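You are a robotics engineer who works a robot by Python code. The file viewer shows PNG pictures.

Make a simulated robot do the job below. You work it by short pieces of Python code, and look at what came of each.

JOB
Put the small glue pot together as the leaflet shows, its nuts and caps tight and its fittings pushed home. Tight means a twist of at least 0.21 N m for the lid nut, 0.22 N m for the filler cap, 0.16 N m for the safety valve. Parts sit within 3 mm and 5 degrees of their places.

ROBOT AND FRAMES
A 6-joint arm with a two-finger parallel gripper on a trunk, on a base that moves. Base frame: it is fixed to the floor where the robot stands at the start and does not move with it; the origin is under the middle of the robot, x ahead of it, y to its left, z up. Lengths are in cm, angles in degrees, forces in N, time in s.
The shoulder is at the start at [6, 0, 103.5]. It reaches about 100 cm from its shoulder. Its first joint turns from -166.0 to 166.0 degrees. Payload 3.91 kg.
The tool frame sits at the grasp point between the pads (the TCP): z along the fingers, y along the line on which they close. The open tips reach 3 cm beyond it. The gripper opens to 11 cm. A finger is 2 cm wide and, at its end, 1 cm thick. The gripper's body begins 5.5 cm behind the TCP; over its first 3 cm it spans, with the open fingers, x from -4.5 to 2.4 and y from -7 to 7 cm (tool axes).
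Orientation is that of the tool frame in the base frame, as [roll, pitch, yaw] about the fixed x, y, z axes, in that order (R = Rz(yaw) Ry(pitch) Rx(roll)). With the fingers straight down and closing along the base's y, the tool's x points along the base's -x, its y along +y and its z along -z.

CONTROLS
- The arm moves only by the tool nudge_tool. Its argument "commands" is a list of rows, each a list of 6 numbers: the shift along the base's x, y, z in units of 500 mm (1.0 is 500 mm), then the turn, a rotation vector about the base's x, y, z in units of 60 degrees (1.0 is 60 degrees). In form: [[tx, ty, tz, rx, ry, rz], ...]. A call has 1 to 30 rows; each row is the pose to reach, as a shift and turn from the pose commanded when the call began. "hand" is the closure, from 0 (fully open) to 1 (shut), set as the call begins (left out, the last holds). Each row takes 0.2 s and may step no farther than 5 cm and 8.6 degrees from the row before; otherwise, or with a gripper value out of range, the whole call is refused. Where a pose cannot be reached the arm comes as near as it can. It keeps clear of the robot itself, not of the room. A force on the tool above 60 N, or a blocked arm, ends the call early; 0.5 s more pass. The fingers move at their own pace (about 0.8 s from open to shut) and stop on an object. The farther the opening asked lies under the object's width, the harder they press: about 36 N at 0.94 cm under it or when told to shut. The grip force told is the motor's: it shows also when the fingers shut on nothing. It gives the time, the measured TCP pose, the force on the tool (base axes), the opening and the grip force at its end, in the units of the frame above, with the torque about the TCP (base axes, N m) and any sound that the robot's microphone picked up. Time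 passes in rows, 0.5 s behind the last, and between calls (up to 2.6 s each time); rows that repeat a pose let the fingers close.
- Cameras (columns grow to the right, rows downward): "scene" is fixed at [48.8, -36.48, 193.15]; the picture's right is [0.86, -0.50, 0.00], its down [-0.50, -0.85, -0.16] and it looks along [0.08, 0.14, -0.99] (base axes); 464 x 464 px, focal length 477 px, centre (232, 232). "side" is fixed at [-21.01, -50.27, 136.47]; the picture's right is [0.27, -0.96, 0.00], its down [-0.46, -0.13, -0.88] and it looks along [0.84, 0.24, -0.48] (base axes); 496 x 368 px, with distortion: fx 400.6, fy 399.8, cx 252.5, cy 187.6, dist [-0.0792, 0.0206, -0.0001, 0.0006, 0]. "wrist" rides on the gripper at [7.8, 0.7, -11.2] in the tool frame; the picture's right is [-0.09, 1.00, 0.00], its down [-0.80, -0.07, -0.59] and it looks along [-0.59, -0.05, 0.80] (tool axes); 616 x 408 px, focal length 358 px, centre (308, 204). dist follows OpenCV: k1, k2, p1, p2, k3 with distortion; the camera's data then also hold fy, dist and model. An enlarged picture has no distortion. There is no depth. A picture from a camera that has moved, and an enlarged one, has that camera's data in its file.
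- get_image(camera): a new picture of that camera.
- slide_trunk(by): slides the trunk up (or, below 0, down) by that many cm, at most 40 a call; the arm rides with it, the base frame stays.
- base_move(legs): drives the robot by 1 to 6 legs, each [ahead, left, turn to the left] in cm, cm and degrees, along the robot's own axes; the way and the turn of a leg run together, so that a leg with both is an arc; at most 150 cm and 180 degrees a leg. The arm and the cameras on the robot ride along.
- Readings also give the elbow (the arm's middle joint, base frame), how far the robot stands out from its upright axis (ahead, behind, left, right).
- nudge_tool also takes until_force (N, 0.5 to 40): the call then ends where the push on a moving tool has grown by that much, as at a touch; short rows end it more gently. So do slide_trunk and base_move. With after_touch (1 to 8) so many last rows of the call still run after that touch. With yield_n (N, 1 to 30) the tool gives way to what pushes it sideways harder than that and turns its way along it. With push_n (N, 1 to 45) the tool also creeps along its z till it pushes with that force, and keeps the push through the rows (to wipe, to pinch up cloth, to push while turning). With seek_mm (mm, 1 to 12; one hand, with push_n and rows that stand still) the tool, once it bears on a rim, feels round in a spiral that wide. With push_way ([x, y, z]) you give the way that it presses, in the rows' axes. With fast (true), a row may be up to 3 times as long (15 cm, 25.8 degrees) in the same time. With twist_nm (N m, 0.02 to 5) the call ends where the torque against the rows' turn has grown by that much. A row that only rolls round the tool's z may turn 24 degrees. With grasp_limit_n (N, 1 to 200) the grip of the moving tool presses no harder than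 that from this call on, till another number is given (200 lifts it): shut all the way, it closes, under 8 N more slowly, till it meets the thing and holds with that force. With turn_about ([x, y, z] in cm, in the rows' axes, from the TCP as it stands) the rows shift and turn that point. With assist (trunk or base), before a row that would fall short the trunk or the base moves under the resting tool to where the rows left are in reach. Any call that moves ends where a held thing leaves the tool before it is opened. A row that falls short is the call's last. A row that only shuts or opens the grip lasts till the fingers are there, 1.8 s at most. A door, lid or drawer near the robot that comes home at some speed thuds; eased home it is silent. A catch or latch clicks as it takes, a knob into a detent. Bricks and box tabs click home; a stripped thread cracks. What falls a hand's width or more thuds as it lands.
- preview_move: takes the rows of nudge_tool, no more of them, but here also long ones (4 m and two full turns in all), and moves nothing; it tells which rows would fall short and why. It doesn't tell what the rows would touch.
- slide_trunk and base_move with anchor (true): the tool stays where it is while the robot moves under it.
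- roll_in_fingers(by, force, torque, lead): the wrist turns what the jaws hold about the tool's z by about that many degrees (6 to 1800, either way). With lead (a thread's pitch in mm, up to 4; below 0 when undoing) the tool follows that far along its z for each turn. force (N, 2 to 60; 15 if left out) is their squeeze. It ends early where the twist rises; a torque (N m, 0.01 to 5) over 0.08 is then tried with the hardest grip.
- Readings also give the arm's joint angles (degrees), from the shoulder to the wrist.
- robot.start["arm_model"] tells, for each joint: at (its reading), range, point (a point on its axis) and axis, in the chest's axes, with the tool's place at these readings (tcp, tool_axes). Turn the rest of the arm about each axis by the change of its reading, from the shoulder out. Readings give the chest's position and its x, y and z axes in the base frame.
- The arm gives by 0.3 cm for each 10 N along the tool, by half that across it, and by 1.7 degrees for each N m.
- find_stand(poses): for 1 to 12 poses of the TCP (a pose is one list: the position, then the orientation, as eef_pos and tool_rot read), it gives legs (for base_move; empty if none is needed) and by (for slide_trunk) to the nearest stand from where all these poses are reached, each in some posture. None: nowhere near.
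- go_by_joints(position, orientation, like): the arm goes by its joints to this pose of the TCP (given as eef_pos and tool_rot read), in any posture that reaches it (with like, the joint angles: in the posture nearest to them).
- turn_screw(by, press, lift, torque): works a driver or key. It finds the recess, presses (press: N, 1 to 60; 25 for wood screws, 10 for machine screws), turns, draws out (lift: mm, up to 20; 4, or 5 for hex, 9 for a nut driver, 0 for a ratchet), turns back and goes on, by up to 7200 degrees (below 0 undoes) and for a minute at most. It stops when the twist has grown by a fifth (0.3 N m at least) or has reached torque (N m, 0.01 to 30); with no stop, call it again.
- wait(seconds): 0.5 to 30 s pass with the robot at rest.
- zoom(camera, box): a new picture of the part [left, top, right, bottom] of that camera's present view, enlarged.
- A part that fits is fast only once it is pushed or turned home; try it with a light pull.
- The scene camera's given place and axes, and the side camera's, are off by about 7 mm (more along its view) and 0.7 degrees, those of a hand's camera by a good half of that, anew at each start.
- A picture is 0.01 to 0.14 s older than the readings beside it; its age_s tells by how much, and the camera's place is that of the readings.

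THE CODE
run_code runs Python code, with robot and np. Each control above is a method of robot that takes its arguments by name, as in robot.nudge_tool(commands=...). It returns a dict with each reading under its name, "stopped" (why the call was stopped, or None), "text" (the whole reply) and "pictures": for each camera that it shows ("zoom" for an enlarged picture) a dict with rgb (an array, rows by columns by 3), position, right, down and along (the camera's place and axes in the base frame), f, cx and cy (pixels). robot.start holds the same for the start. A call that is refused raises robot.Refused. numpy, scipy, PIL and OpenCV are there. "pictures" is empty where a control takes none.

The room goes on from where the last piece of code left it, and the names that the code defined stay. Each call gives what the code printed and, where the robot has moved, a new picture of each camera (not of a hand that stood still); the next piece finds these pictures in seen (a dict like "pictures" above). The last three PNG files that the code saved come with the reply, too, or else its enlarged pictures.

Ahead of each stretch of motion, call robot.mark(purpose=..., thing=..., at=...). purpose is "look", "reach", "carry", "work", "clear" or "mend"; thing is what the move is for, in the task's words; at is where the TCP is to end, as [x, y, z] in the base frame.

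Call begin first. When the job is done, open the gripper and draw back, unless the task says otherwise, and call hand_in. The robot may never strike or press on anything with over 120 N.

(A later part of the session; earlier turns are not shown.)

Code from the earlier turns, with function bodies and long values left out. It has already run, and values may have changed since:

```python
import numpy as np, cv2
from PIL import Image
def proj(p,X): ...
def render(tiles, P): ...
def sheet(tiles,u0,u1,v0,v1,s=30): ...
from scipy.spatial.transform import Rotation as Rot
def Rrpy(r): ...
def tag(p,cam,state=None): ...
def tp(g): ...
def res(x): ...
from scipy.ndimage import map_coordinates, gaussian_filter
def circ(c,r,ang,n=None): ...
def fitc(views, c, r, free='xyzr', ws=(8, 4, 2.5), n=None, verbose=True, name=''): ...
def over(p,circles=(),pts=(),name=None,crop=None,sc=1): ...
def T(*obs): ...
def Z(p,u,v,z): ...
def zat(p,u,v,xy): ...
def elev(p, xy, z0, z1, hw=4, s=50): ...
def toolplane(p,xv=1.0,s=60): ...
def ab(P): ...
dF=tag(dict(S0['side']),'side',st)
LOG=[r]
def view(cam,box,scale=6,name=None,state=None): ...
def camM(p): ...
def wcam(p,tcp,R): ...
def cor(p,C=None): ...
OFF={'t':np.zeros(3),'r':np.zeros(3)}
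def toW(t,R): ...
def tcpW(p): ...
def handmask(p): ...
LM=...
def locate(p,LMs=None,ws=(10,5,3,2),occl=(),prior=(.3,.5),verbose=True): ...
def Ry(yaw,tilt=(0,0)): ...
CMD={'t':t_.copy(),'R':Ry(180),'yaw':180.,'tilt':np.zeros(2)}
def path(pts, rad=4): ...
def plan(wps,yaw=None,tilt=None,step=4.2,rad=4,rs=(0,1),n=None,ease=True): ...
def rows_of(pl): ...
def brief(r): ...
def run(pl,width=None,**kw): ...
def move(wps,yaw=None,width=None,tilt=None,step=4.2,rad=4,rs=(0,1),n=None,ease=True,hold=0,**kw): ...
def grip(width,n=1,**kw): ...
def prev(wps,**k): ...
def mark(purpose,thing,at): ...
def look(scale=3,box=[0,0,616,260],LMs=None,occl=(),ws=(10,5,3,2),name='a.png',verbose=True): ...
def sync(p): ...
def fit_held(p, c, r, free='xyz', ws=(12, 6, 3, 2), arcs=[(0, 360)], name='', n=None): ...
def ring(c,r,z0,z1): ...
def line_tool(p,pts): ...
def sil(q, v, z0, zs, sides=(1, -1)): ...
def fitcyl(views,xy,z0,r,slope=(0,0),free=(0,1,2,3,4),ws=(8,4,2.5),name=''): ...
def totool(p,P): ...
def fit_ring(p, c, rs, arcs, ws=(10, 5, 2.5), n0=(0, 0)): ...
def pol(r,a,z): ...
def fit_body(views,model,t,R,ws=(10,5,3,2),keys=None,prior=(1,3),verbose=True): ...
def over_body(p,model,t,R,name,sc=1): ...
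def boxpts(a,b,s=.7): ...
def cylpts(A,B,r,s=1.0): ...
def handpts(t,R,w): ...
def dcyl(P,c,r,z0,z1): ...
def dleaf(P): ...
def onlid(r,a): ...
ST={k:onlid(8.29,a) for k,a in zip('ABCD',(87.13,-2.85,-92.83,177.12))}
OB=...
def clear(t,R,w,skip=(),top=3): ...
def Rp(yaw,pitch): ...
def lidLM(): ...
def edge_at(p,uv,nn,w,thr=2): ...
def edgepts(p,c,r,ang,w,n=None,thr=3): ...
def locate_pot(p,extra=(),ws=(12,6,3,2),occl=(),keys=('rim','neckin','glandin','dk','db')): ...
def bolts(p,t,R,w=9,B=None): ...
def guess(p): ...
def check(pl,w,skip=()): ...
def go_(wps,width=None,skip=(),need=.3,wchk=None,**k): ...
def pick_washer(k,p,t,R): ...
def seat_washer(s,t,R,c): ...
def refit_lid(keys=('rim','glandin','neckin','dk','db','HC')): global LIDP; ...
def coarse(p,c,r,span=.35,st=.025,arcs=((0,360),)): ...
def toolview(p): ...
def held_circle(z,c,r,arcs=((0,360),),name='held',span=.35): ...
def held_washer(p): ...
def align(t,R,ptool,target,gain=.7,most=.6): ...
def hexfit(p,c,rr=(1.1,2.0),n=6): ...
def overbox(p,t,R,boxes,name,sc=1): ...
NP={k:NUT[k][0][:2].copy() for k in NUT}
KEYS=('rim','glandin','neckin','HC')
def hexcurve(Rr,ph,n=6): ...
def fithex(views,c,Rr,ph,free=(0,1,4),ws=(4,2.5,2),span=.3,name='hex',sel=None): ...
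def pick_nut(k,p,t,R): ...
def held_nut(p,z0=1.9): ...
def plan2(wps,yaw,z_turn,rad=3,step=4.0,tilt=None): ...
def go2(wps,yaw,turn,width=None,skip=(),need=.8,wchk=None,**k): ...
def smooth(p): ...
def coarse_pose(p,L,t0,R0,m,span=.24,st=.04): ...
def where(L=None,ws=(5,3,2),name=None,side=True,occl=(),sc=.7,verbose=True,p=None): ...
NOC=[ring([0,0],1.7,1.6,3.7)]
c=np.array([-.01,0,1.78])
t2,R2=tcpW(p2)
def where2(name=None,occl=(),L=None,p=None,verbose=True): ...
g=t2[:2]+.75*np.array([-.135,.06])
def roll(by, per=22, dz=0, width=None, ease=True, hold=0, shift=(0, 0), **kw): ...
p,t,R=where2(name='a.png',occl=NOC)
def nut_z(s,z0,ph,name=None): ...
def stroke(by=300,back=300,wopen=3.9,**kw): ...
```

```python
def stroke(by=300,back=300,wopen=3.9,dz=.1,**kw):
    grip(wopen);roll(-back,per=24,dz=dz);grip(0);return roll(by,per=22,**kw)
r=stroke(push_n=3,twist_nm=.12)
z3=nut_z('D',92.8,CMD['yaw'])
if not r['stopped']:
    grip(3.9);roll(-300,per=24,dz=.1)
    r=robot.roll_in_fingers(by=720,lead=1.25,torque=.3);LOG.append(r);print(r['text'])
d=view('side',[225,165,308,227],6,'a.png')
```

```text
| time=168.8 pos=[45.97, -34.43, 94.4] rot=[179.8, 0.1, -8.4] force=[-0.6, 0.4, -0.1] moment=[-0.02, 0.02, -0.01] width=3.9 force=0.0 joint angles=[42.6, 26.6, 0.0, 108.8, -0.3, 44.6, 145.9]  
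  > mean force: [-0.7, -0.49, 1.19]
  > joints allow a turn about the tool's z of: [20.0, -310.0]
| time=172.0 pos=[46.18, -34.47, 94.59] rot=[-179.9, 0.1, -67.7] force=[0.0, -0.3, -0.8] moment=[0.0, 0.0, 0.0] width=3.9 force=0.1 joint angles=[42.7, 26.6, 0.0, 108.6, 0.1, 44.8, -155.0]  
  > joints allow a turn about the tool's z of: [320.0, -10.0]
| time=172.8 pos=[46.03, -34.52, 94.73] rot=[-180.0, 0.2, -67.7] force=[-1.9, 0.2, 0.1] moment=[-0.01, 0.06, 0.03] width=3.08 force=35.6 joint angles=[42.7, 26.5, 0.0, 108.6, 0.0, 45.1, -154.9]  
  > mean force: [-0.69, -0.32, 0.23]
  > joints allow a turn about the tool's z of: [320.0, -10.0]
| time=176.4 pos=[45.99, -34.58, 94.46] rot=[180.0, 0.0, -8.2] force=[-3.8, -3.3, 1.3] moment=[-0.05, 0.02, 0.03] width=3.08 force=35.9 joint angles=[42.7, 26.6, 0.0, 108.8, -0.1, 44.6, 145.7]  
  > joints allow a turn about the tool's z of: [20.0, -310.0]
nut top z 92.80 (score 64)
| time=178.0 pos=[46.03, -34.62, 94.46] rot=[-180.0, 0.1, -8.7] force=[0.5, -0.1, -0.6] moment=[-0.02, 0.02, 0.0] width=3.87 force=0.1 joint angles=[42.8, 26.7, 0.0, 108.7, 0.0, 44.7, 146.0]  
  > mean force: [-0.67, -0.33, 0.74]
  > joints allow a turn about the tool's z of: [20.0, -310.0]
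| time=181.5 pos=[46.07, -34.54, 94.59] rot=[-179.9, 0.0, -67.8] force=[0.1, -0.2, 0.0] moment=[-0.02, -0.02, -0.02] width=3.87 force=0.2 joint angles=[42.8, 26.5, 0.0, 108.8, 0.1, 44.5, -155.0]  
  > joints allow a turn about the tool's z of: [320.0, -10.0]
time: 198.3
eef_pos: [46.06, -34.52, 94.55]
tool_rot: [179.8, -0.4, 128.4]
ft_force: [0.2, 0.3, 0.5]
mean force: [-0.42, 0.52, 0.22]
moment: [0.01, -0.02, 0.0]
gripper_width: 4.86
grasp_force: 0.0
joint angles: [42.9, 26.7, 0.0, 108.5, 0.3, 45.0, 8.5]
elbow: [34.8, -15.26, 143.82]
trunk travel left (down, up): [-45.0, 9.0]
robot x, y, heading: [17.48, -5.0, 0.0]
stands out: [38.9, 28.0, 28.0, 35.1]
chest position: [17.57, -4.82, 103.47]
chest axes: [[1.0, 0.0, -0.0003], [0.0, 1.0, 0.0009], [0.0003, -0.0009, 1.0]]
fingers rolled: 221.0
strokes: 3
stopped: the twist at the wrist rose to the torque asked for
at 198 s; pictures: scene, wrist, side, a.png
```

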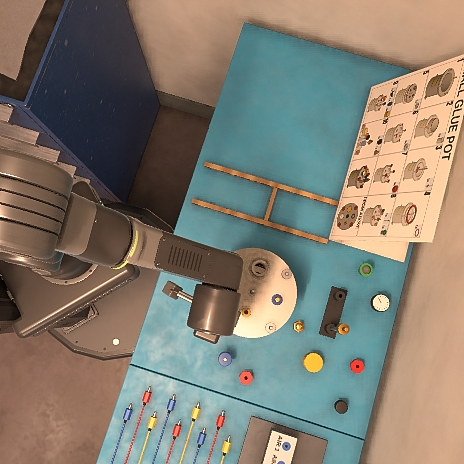

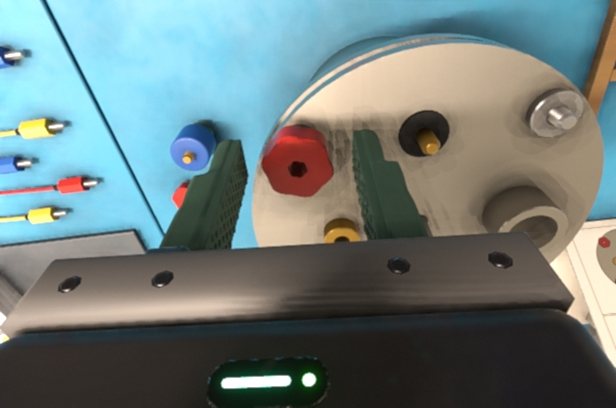

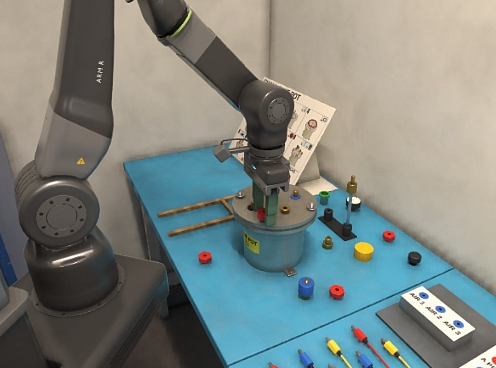

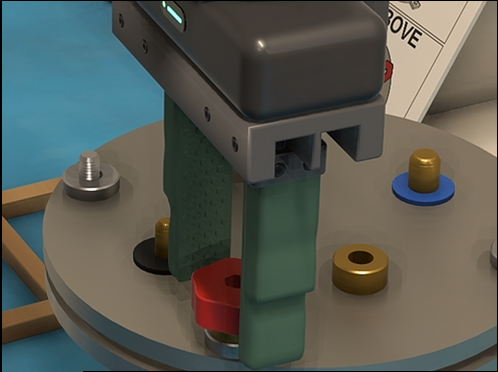

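```python
def resync(occl=()):
    r=LOG[-1];R=Rrpy(r['tool_rot']);yaw=np.degrees(np.arctan2(R[1,0],R[0,0]));want=-r['joint angles'][0]+180-r['joint angles'][6];yaw+=360*np.round((want-yaw)/360)
    CMD.update(yaw=yaw,tilt=np.zeros(2),R=Ry(yaw),t=np.array(r['eef_pos'])+OFF['t'],lost=True)
    p,t,R=where2(occl=occl,verbose=False);CMD['t']=t.copy();CMD.pop('lost');return p,t,R
p,t,R=resync(NOC);print(CMD['yaw'])
OB['nutD']=(ST['D'],1.6,90,92.75);OB.pop('sD');LM.pop('sD')
mark('reach','lid nut',np.r_[NP['N4'],79.75])
go2([t+[0,0,6],np.r_[NP['N4'],100.5],np.r_[NP['N4'],82.3]],131.2,(.1,.5),width=4.2,skip=('N4','nutD'),rad=4)
p,t,R=where(name='a.png')
s,d=refit_lid();hD=hexfit(s,np.r_[ST['D'],92.73]);print(hD);hv=fithex([s,d],np.r_[ST['D'],92.73],.452,hD[3],free=(0,1,2,4),span=0)
Image.fromarray(d['rgb']).save('b.png')
```

```text
tcpW [ 46.19 -34.34  94.61] vs stiff [ 0. -0.  0.] W-cmd [ 0.    0.03 -0.06]
128.4
clearance [((2.1, 'finger', 'nipK'), 0), ((2.8, 'body', 'wall'), 11), ((2.8, 'body', 'wall'), 12)] rows 17
| time=202.7 pos=[67.42, -61.95, 82.02] rot=[179.9, -0.5, 131.0] force=[-0.5, 0.1, 0.7] moment=[0.0, -0.03, 0.03] width=4.23 force=0.1 joint angles=[47.3, 73.7, 0.0, 37.1, 0.2, 69.4, 1.6]  
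  > joints allow a turn about the tool's z of: [170.0, -170.0]
 bolts [ 0.05 -0.35]
tcpW [ 67.62 -61.88  82.34] -guess [ 0.06 -0.01  0.11  0.    0.    0.  ] W-cmd [0.06 0.02 0.04] rot [ 0.44  0.26 -0.2 ]
body [ 54.6  -34.74  90.32] rot [-0.11 -0.26 -0.09] med 0.24 inl 0.92 n 355
(array([ 46.09, -34.07,  92.73]), np.float64(1.761430235476753), np.float64(0.09694391293927648), np.float64(16.577153354866052))
hex [45.668, -34.539, 93.107, 0.452, 22.583] med 0.02 n 36
at 203 s; pictures: scene, wrist, side, a.png, b.png
```

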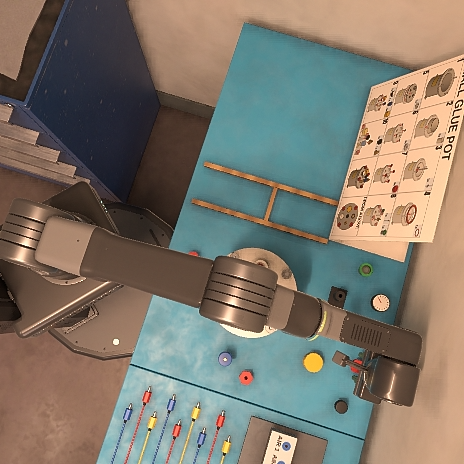

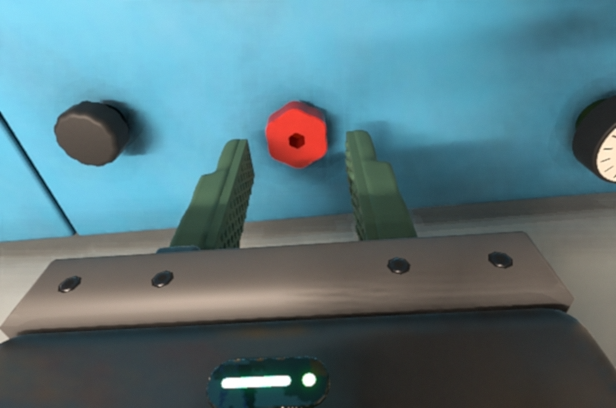

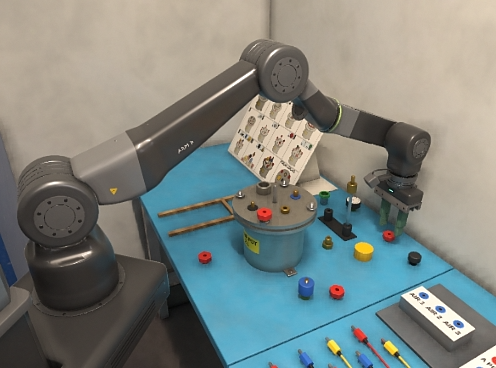

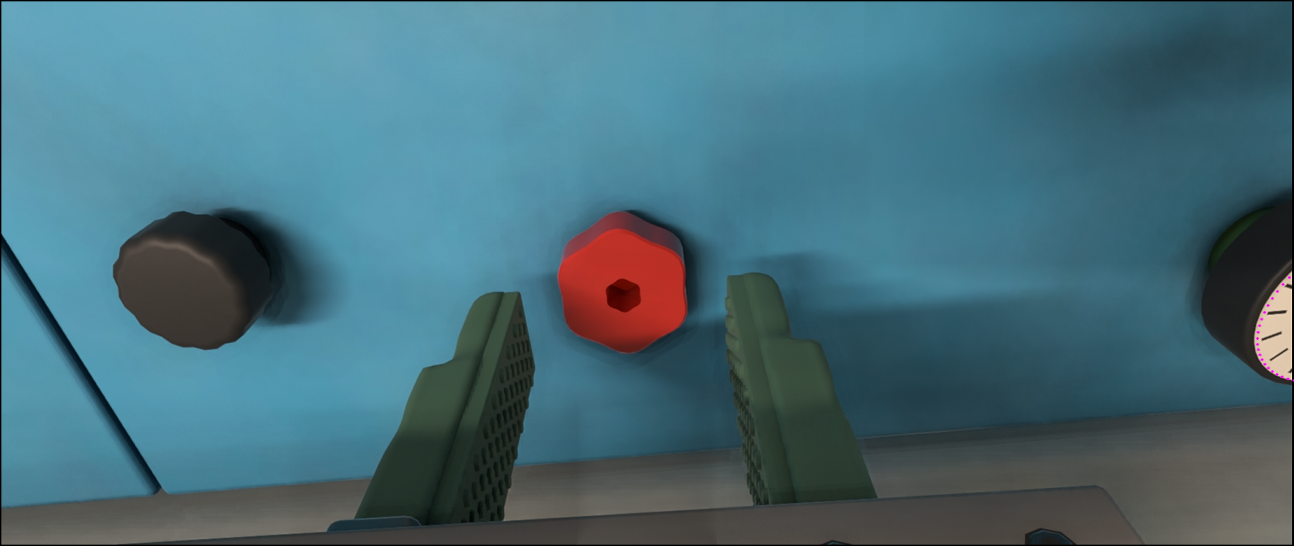

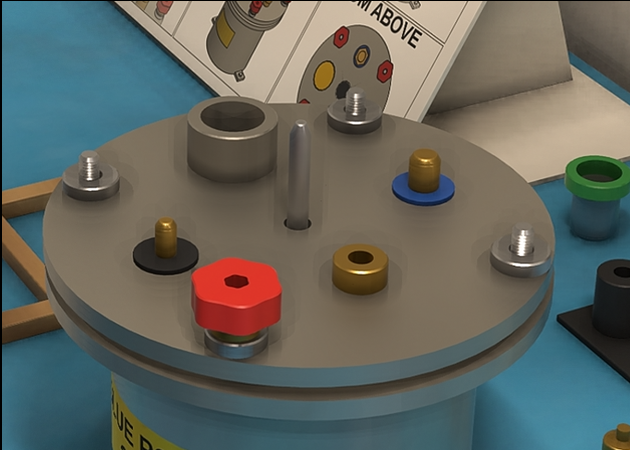

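```python
LIDP=(np.array([54.61,-34.745,90.305]),Rot.from_rotvec([-.08,-.08,-.06],degrees=True).as_matrix())
nut_z('D',92.73,17)
pick_nut('N4',p,t,R)
CMD['tilt']=np.array([.2,.15]);CMD['R']=Ry(CMD['yaw'],CMD['tilt'])
mark('carry','lid nut',np.r_[ST['B'],95.0])
go2([np.r_[NP['N4'],99.5],np.r_[ST['B'],99.5],np.r_[ST['B'],95.9]],305,(.3,.93),skip=('sB',),rad=4,tilt=(0,0))
p,t,R=where2(name='a.png',occl=NOC);c,z=held_nut(p,1.8);print(c,'misfit',ST['B']-(t+R@(c+[0,0,1.8]))[:2]);over(z,[LM['sB'],np.r_[t+R@c,.45]],name='b.png');
```

```text
nut top z 92.75 (score 110)
hex [67.561, -61.975, 77.84, 0.452, 11.254] med 0.31 n 36
shift [-0.04 -0.13]
| time=204.5 pos=[67.39, -61.98, 79.69] rot=[179.9, -0.5, 131.0] force=[-0.1, 0.2, 0.3] moment=[0.0, 0.01, 0.0] width=4.23 force=0.0 joint angles=[47.4, 75.8, 0.0, 37.0, 0.2, 67.5, 1.5]  
  > joints allow a turn about the tool's z of: [170.0, -170.0]
| time=205.3 pos=[67.47, -62.0, 79.49] rot=[179.7, -0.1, 130.9] force=[-1.1, -1.0, 1.4] moment=[-0.01, 0.02, 0.01] width=3.1 force=35.8 joint angles=[47.4, 75.7, 0.0, 37.3, 0.3, 66.9, 1.4]  
  > mean force: [0.15, -0.09, 0.11]
  > joints allow a turn about the tool's z of: [170.0, -170.0]
clearance [((2.2, 'body', 'wall'), 5), ((2.4, 'body', 'wall'), 6), ((2.5, 'body', 'wall'), 4)] rows 27
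| time=211.1 pos=[62.49, -35.57, 95.66] rot=[179.6, 0.5, -55.4] force=[-0.1, 1.5, -0.3] moment=[0.01, 0.02, -0.01] width=3.1 force=35.5 joint angles=[30.5, 37.4, 0.0, 86.7, -0.1, 56.3, -155.0]  
  > joints allow a turn about the tool's z of: [320.0, -10.0]
rim:0.2(65) HC:0.3(17) neckin:0.4(8) glandin:0.8(24) regtop:0.2(24)
tcpW [ 62.77 -35.41  95.9 ] W-read [0.28 0.16 0.24] rot [-0.07 -0.18  0.02]
tcpW [ 62.77 -35.41  95.9 ] vs stiff [-0.    0.    0.03] W-cmd [-0.03 -0.16  0.  ]
hex [-0.045, -0.001, 1.8, 0.452, 0.355] med 0.53 n 28
hex [0.104, 0.019, 1.564, 0.452, -0.289] med 0.25 n 36
[0.03 0.01 1.68] misfit [0.04 0.18]
at 211 s; pictures: scene, wrist, side, a.png, b.png
```

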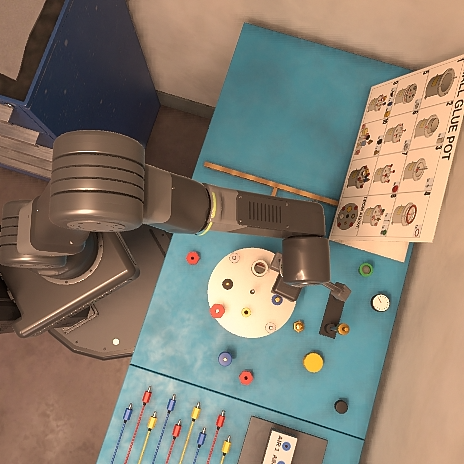

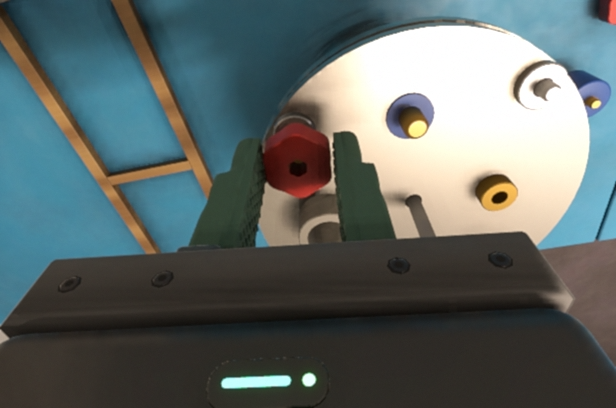

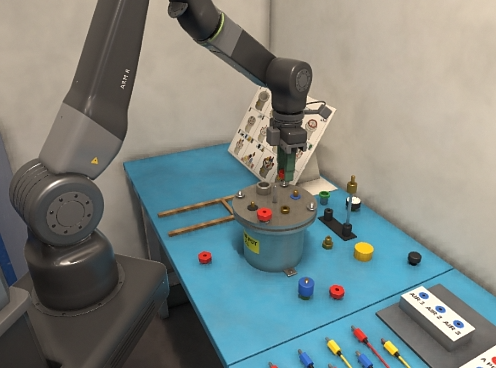

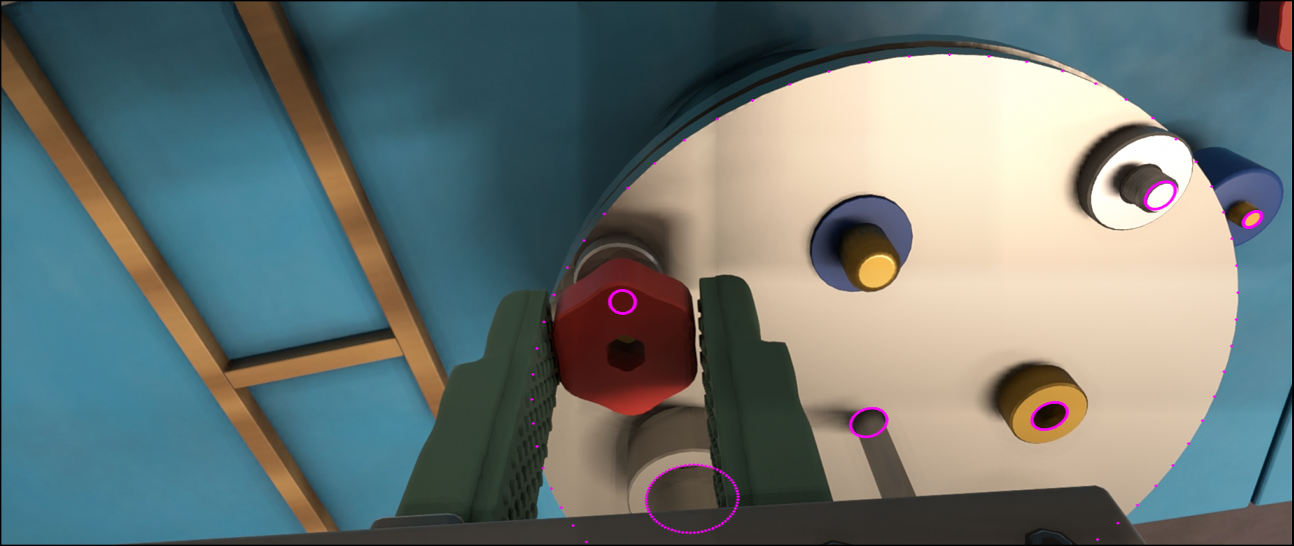

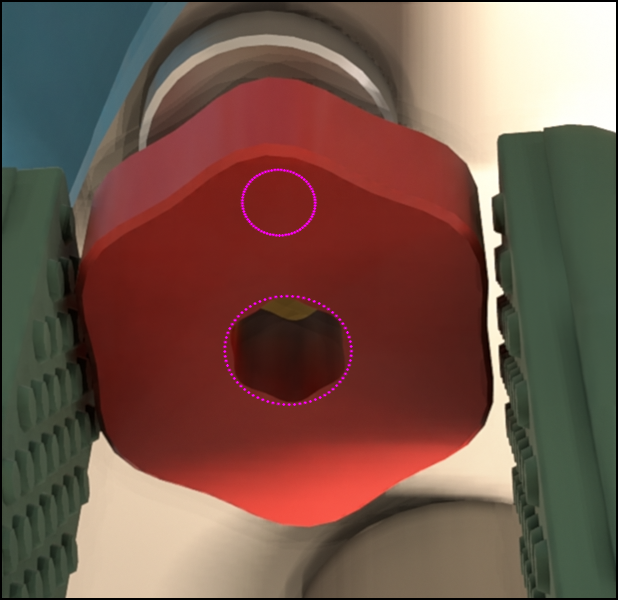

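```python
def tilt_read():
    r=LOG[-1];R=Rrpy(r['tool_rot']);zz=-R[:,2];return np.degrees([-zz[1],zz[0]])
def level(k=.5):
    e=tilt_read()-CMD['tilt'];print('tilt',tilt_read())
    CMD['tilt']=CMD['tilt']+k*e;CMD['R']=Ry(CMD['yaw'],CMD['tilt'])
def set_nut(s,t,R,c):
    g,e=align(t,R,c+[0,0,1.8],ST[s],gain=.75);level()
    move([np.r_[g,t[2]-.25],np.r_[g,94.3]],tilt=(0,0),rs=(0,.2),n=8,rad=.1,ease=False,until_force=3)
    p,t,R=where2(occl=NOC,verbose=False);b=t+R@(c+[0,0,1.84]);print('nut bottom',b,ST[s]);CMD['t']=t.copy();CMD.pop('lost',None);return b
def run_nut(s):
    mark('work','lid nut',np.r_[ST[s],94.5])
    r=roll(300,push_n=3,twist_nm=.12)
    for i in range(2):
        if r['stopped']: return r
        r=stroke(push_n=3,twist_nm=.12)
    return r
b=set_nut('B',t,R,c)
assert b[2]<91.55 and np.linalg.norm(b[:2]-ST['B'])<.15
r=run_nut('B');nut_z('B',92.82,CMD['yaw'],'a.png')
```

```text
misfit [0.04 0.18]
tilt [0.18 0.61]
| time=212.9 pos=[62.75, -35.34, 94.79] rot=[180.0, 0.1, -55.0] force=[0.7, 0.5, 0.2] moment=[0.03, 0.03, 0.0] width=3.1 force=35.7 joint angles=[30.4, 38.1, 0.0, 87.5, -0.1, 54.3, -155.3] STOP: stopped in row 6: the force on the tool changed by as much as was asked; the commanded pose now lies on the row's line, as far along as the tool got
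  > joints allow a turn about the tool's z of: [320.0, -10.0]
  > stopped in row 6: the force on the tool changed by as much as was asked; the commanded pose now lies on the row's line, as far along as the tool got
tcpW [ 62.83 -35.26  94.97] vs stiff [ 0.    0.02 -0.  ] W-cmd [-0.05 -0.07  0.06]
nut bottom [ 62.84 -35.3   91.45] [ 62.8  -35.25]
| time=216.4 pos=[62.57, -35.4, 94.58] rot=[179.7, -0.2, 4.7] force=[1.8, -3.5, 1.9] moment=[-0.01, -0.01, 0.04] width=3.1 force=36.3 joint angles=[30.4, 38.1, 0.0, 87.7, -0.2, 54.0, 144.9]  
  > joints allow a turn about the tool's z of: [20.0, -310.0]
| time=217.7 pos=[62.62, -35.36, 94.61] rot=[179.9, 0.0, 4.6] force=[0.1, -0.1, 0.9] moment=[0.04, 0.0, 0.0] width=3.89 force=0.1 joint angles=[30.3, 38.2, 0.0, 87.5, -0.1, 54.2, 145.1]  
  > mean force: [-0.29, -0.27, -0.15]
  > joints allow a turn about the tool's z of: [20.0, -310.0]
| time=220.8 pos=[62.59, -35.45, 94.55] rot=[-179.9, -0.1, -55.0] force=[-0.8, -0.4, -0.3] moment=[-0.01, 0.0, 0.02] width=3.89 force=0.0 joint angles=[30.5, 38.3, 0.0, 87.5, 0.0, 54.2, -155.5]  
  > joints allow a turn about the tool's z of: [320.0, -10.0]
| time=221.6 pos=[62.58, -35.38, 94.56] rot=[-179.8, 0.0, -55.0] force=[2.1, 1.1, 0.0] moment=[0.0, -0.08, 0.03] width=3.07 force=35.9 joint angles=[30.5, 38.2, 0.0, 87.5, 0.2, 54.3, -155.6]  
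  > mean force: [0.88, 0.71, -0.03]
  > joints allow a turn about the tool's z of: [320.0, -10.0]
| time=225.1 pos=[62.59, -35.48, 94.69] rot=[-179.9, 0.2, 4.8] force=[0.2, 1.4, 2.7] moment=[-0.01, -0.05, -0.02] width=3.07 force=36.3 joint angles=[30.5, 38.4, 0.0, 87.5, 0.0, 54.2, 144.7]  
  > joints allow a turn about the tool's z of: [20.0, -310.0]
| time=225.9 pos=[62.62, -35.38, 94.51] rot=[-179.8, 0.1, 4.5] force=[0.1, 0.3, -0.2] moment=[0.0, 0.02, 0.02] width=3.89 force=0.1 joint angles=[30.5, 38.5, 0.0, 87.5, 0.1, 54.2, 144.8]  
  > mean force: [0.4, 0.86, 1.28]
  > joints allow a turn about the tool's z of: [20.0, -310.0]
| time=229.1 pos=[62.62, -35.19, 94.64] rot=[-179.9, 0.1, -54.9] force=[-0.3, -0.2, -0.8] moment=[0.0, 0.0, 0.02] width=3.89 force=0.0 joint angles=[30.5, 38.4, 0.0, 87.4, 0.0, 54.2, -155.6]  
  > joints allow a turn about the tool's z of: [320.0, -10.0]
| time=229.9 pos=[62.64, -35.17, 94.66] rot=[180.0, 0.2, -55.6] force=[-0.1, 0.0, -0.4] moment=[0.02, 0.03, -0.01] width=3.06 force=36.0 joint angles=[30.4, 38.4, 0.0, 87.3, 0.0, 54.4, -154.9]  
  > mean force: [-0.4, -0.52, 0.04]
  > joints allow a turn about the tool's z of: [320.0, -10.0]
| time=233.5 pos=[62.65, -35.44, 94.55] rot=[-180.0, -0.1, 4.8] force=[0.0, 1.3, 2.1] moment=[0.0, -0.01, 0.03] width=3.06 force=35.5 joint angles=[30.4, 38.4, 0.0, 87.6, 0.0, 53.9, 144.9]  
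  > joints allow a turn about the tool's z of: [20.0, -310.0]
nut top z 92.83 (score 51)
at 234 s; pictures: scene, wrist, side, a.png
```

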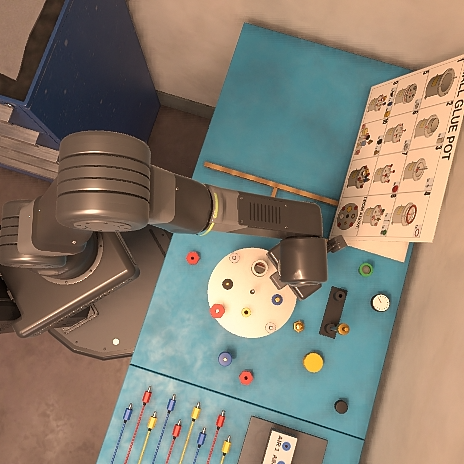

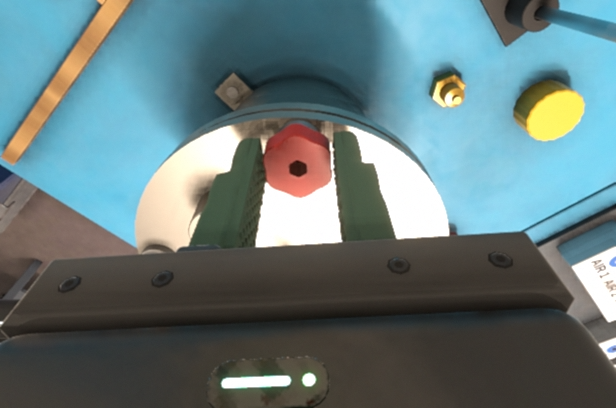

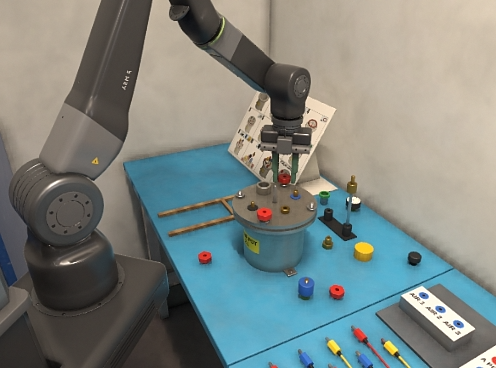

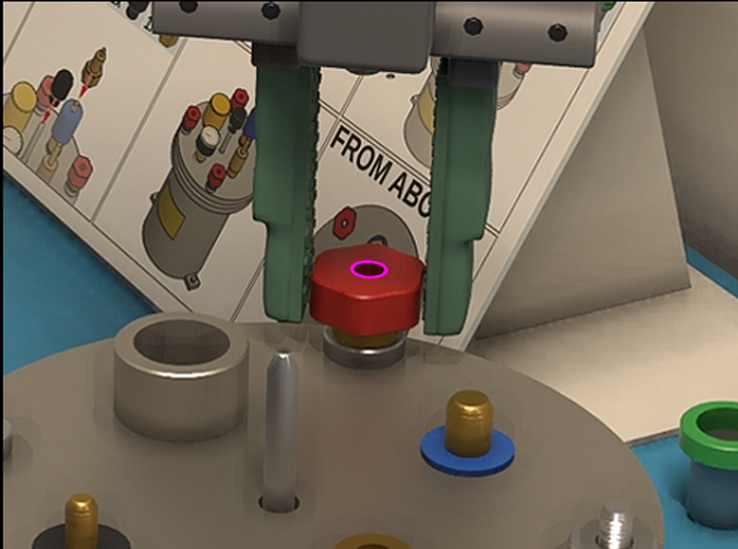

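```python
def finish_nut(s):
    grip(3.9);roll(-300,per=24,dz=.1)
    r=robot.roll_in_fingers(by=720,lead=1.25,torque=.3);LOG.append(r);brief(r);print(r['text'].split('\n')[-1])
    OB['nut'+s]=(ST[s],1.6,90,92.75);OB.pop('s'+s);LM.pop('s'+s)
    return r
r=finish_nut('B');assert 'torque asked' in r['text']
p,t,R=resync(NOC);print(CMD['yaw'])
mark('reach','lid nut',np.r_[NP['N1'],79.75])
go2([t+[0,0,5.5],np.r_[NP['N1'],99],np.r_[NP['N1'],82.3]],149.3,(.1,.5),width=4.2,skip=('N1','nutB'),rad=3,need=.5)
p,t,R=where(name='a.png');nut_z('B',92.75,30)
```

```text
| time=234.3 pos=[62.61, -35.37, 94.48] rot=[-180.0, 0.0, 4.8] force=[0.5, -0.7, 0.7] moment=[0.01, 0.02, -0.01] width=3.86 force=0.1 joint angles=[30.5, 38.5, 0.0, 87.5, 0.0, 53.9, 144.9]  
  > mean force: [0.04, 0.78, 1.41]
  > joints allow a turn about the tool's z of: [20.0, -310.0]
| time=237.5 pos=[62.67, -35.31, 94.59] rot=[-179.9, -0.1, -55.2] force=[-0.2, 0.2, -0.2] moment=[0.0, 0.0, 0.01] width=3.86 force=0.1 joint angles=[30.4, 38.3, 0.0, 87.7, 0.0, 53.7, -155.3]  
  > joints allow a turn about the tool's z of: [320.0, -10.0]
| time=253.2 pos=[62.66, -35.4, 94.46] rot=[-180.0, 0.1, 111.0] force=[0.6, 0.0, -1.1] moment=[0.0, -0.01, 0.0] width=4.88 force=0.1 joint angles=[30.5, 38.5, 0.0, 87.6, 0.0, 53.8, 38.6] STOP: the twist at the wrist rose to the torque asked for
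  > mean force: [-0.07, 0.51, 0.06]
  > fingers rolled: 181.0
  > strokes: 3
  > stopped: the twist at the wrist rose to the torque asked for
stopped: the twist at the wrist rose to the torque asked for
tcpW [ 62.76 -35.26  94.64] vs stiff [-0.   -0.02  0.02] W-cmd [-0.03 -0.01  0.06]
110.99999999999999
clearance [((1.4, 'body', 'flange'), 11), ((1.4, 'body', 'flange'), 12), ((1.8, 'finger', 'nipB'), 0)] rows 13
| time=257.0 pos=[46.84, -20.55, 82.09] rot=[179.8, 0.3, 149.6] force=[0.0, 0.1, -0.1] moment=[0.0, -0.02, 0.0] width=4.2 force=0.1 joint angles=[20.5, 41.8, 0.0, 126.6, 0.5, 11.2, 9.4]  
  > joints allow a turn about the tool's z of: [160.0, -180.0]
 bolts [0.12 0.1 ]
tcpW [ 47.09 -20.46  82.24] -guess [-0.   -0.05 -0.04  0.   -0.    0.  ] W-cmd [-0.02 -0.11 -0.06] rot [ 0.02 -0.36  0.3 ]
nut top z 92.76 (score 86)
at 257 s; pictures: scene, wrist, side, a.png
```

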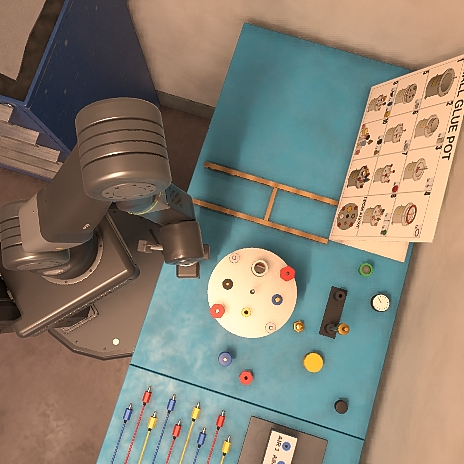

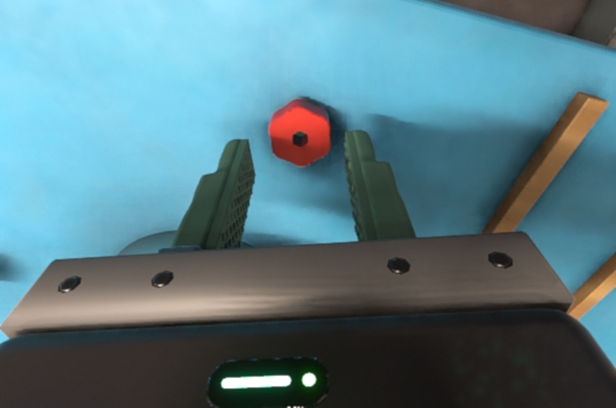

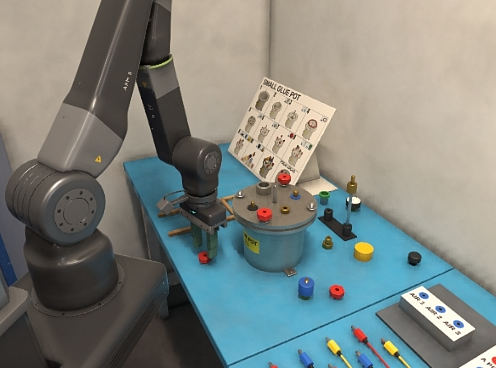

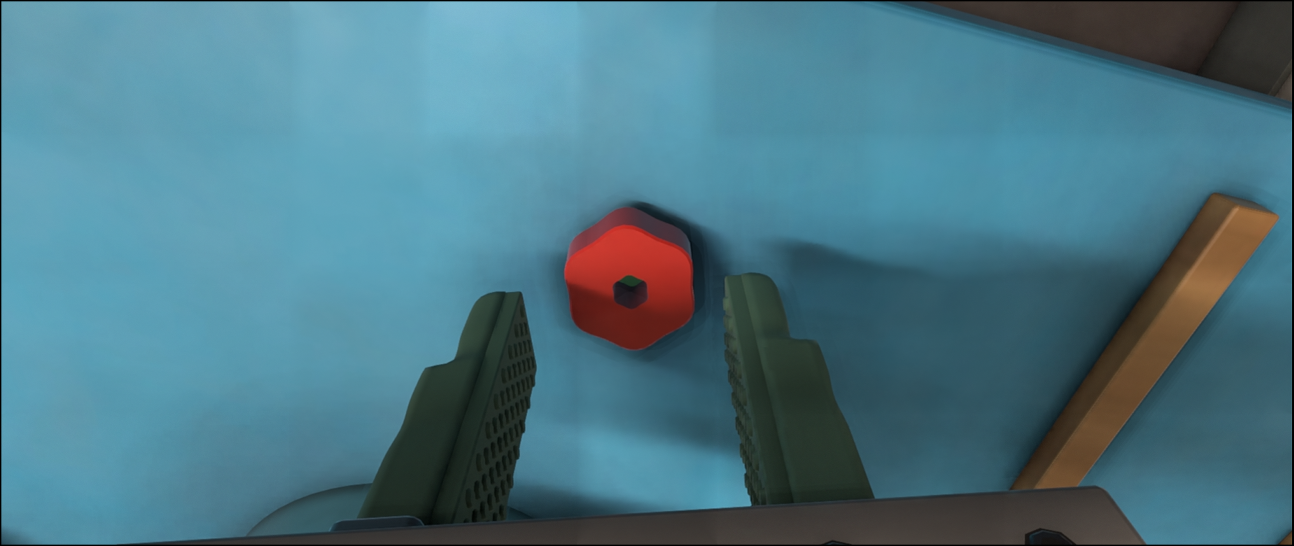

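```python
pick_nut('N1',p,t,R)
mark('carry','lid nut',np.r_[ST['A'],95.0])
go2([np.r_[NP['N1'],98],np.r_[ST['A'],98],np.r_[ST['A'],95.9]],310,(.3,.93),skip=('sA',),rad=3,tilt=(0,0))
p,t,R=where2(name='a.png',occl=NOC);c,z=held_nut(p,1.75);print(c)
assert np.abs(c[:2]).max()<.15
b=set_nut('A',t,R,c)
assert b[2]<91.55 and np.linalg.norm(b[:2]-ST['A'])<.15
r=run_nut('A');nut_z('A',92.82,CMD['yaw'],'b.png')
```

```text
hex [47.104, -20.384, 77.84, 0.452, 29.431] med 0.14 n 36
shift [-0.01  0.07]
| time=258.5 pos=[46.89, -20.31, 79.64] rot=[179.8, 0.3, 149.6] force=[-0.5, -0.1, 1.2] moment=[-0.01, -0.01, 0.02] width=4.2 force=0.1 joint angles=[20.4, 47.0, 0.0, 126.3, 0.9, 6.3, 9.2]  
  > joints allow a turn about the tool's z of: [160.0, -190.0]
| time=259.6 pos=[46.91, -20.27, 79.67] rot=[179.8, 0.2, 149.6] force=[0.5, 0.1, 1.3] moment=[0.01, 0.01, 0.0] width=3.08 force=36.0 joint angles=[20.3, 46.9, 0.0, 126.1, 1.5, 6.7, 8.5]  
  > mean force: [0.04, 0.34, 0.74]
  > joints allow a turn about the tool's z of: [160.0, -190.0]
clearance [((1.4, 'body', 'flange'), 0), ((1.4, 'body', 'flange'), 1), ((2.6, 'finger', 'flange'), 23)] rows 24
| time=264.9 pos=[54.73, -26.59, 95.59] rot=[179.7, 0.2, -49.8] force=[-0.4, -0.3, 0.2] moment=[0.0, 0.0, -0.02] width=3.08 force=35.6 joint angles=[24.9, 26.1, 0.0, 106.7, -0.3, 47.6, -154.9]  
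  > joints allow a turn about the tool's z of: [320.0, -10.0]
rim:0.2(40) neckin:0.1(16)
tcpW [ 54.93 -26.57  95.85] W-read [0.2  0.02 0.26] rot [-0.09 -0.15  0.03]
tcpW [ 54.93 -26.57  95.85] vs stiff [-0.01 -0.01  0.02] W-cmd [-0.01 -0.01 -0.05]
hex [0.11, 0.009, 1.75, 0.452, -1.292] med 0.45 n 34
hex [0.216, 0.022, 1.571, 0.452, 0.36] med 0.22 n 36
[0.16 0.02 1.66]
Traceback (most recent call last):
  File "code69", line 6, in <module>
    assert np.abs(c[:2]).max()<.15
           ^^^^^^^^^^^^^^^^^^^^^^^
AssertionError
at 265 s; pictures: scene, wrist, side, a.png
```

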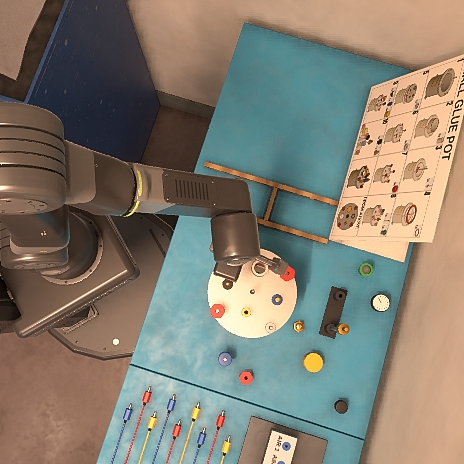

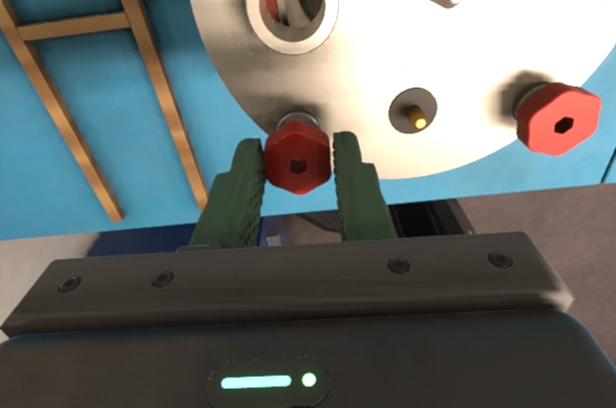

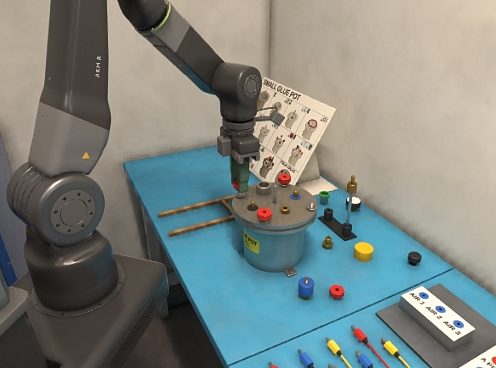

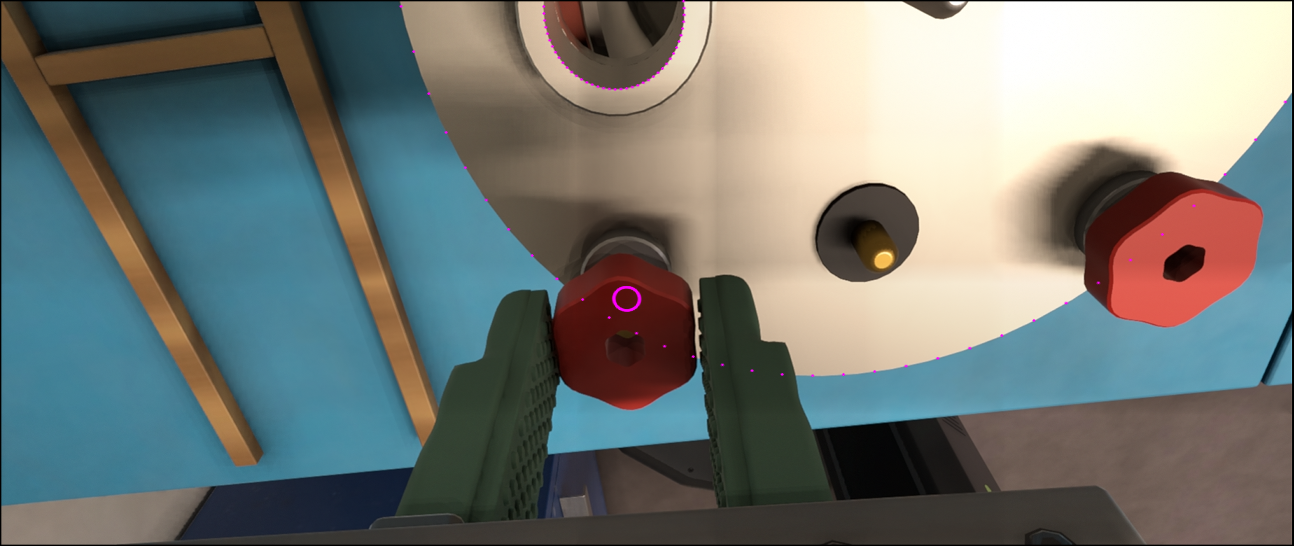

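```python
c=np.array([.05,.01,1.88])
b=set_nut('A',t,R,c)
assert b[2]<91.5 and np.linalg.norm(b[:2]-ST['A'])<.15
r=run_nut('A');nut_z('A',92.82,CMD['yaw'],'b.png')
```

```text
misfit [-0.    0.06]
tilt [-0.04  0.36]
| time=266.1 pos=[54.79, -26.59, 95.48] rot=[179.8, 0.4, -49.8] force=[-0.1, 0.0, -0.4] moment=[0.0, 0.04, -0.03] width=3.08 force=35.6 joint angles=[24.9, 26.4, 0.0, 106.7, 0.0, 47.3, -155.1] STOP: stopped in row 4: the force on the tool changed by as much as was asked; the commanded pose now lies on the row's line, as far along as the tool got
  > joints allow a turn about the tool's z of: [320.0, -10.0]
  > stopped in row 4: the force on the tool changed by as much as was asked; the commanded pose now lies on the row's line, as far along as the tool got
tcpW [ 54.98 -26.5   95.59] vs stiff [-0.01 -0.01  0.03] W-cmd [ 0.06 -0.06 -0.01]
nut bottom [ 54.99 -26.53  91.87] [ 54.94 -26.56]
Traceback (most recent call last):
  File "code70", line 4, in <module>
    assert b[2]<91.5 and np.linalg.norm(b[:2]-ST['A'])<.15
           ^^^^^^^^^^^^^^^^^^^^^^^^^^^^^^^^^^^^^^^^^^^^^^^
AssertionError
at 266 s; pictures: scene, wrist, side, 1143_zoom.png, 1144_zoom.png, 1145_zoom.png
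```

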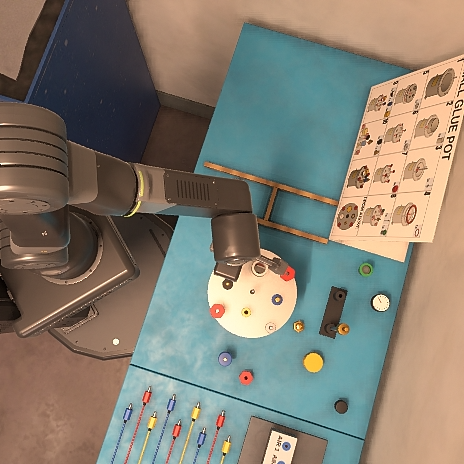

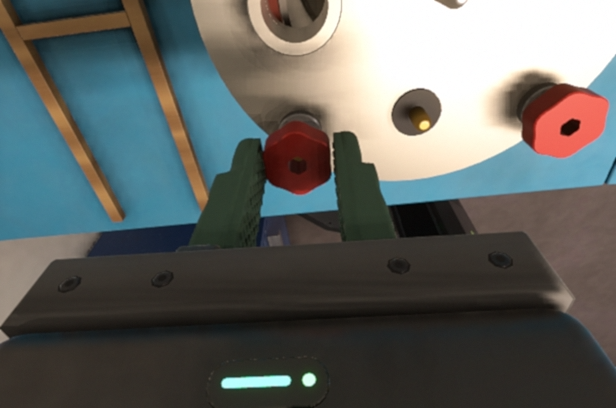

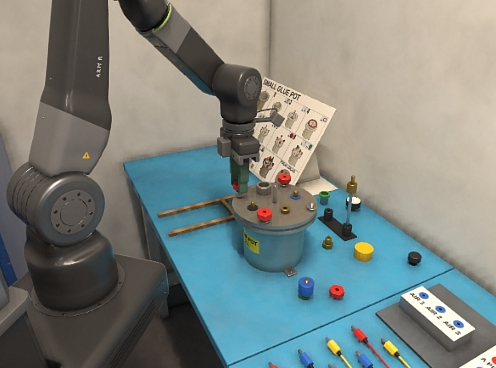

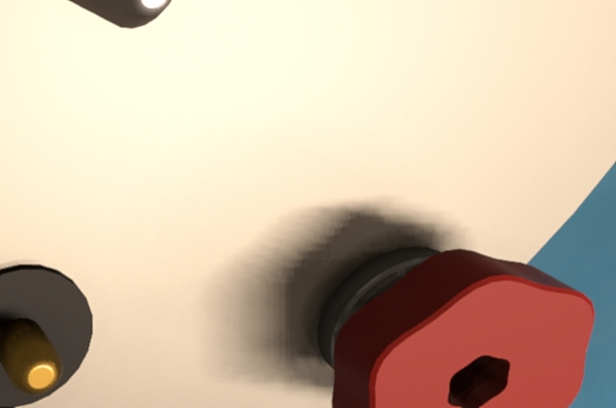

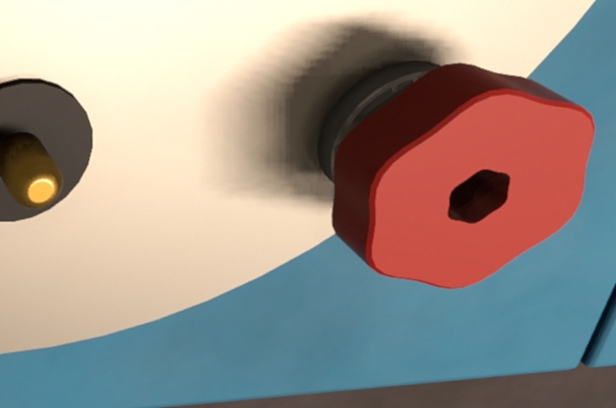

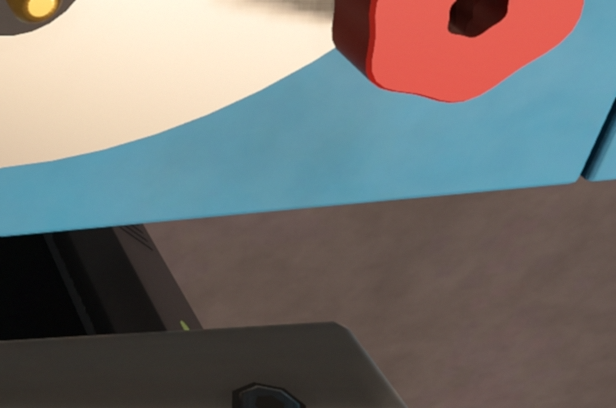

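```python
p,t,R=where2(occl=NOC)
u=proj(cor(dF),np.r_[ST['A'],92.5]);d=view('side',[u[0]-25,u[1]-20,u[0]+25,u[1]+20],6)
def lobed(c,ph,z=0,r0=1.513,a=.075):
    th=np.radians(np.arange(0,360,4.));r=r0+a*np.cos(6*(th-np.radians(ph)));return np.asarray(c)+np.c_[r*np.cos(th),r*np.sin(th),0*th+z]
def overP(p,Ps,name,sc=1):
    q=cor(p);im=cv2.resize(p['rgb'],None,fx=sc,fy=sc,interpolation=cv2.INTER_CUBIC)
    for P in Ps:
        for a in proj(q,P)*sc: cv2.circle(im,(int((a[0]-.5)*16),int((a[1]-.5)*16)),14,(0,255,255),-1,cv2.LINE_AA,4)
    Image.fromarray(im).save(name)
n0=t+R@c
overP(d,[lobed(n0,CMD['yaw'],-.06),lobed(n0,CMD['yaw'],-1.35),circ(np.r_[ST['A'],91.3],.4,np.linspace(0,6.28,20))],'a.png',3)
z=view('wrist',[250,105,353,205],6);z['pose']=p['pose']
overP(z,[lobed(n0,CMD['yaw'],-.06),lobed(n0,CMD['yaw'],-1.35),hexcurve(.452,CMD['yaw'])[0]+n0],'b.png',1.5)
```

```text
rim:0.2(39) neckin:0.1(16)
tcpW [ 54.98 -26.5   95.59] W-read [0.19 0.09 0.11] rot [-0.04 -0.23  0.02]
tcpW [ 54.98 -26.5   95.59] vs stiff [-0.02 -0.01  0.03] W-cmd [ 0.  0. -0.]
at 266 s; pictures: a.png, b.png
```

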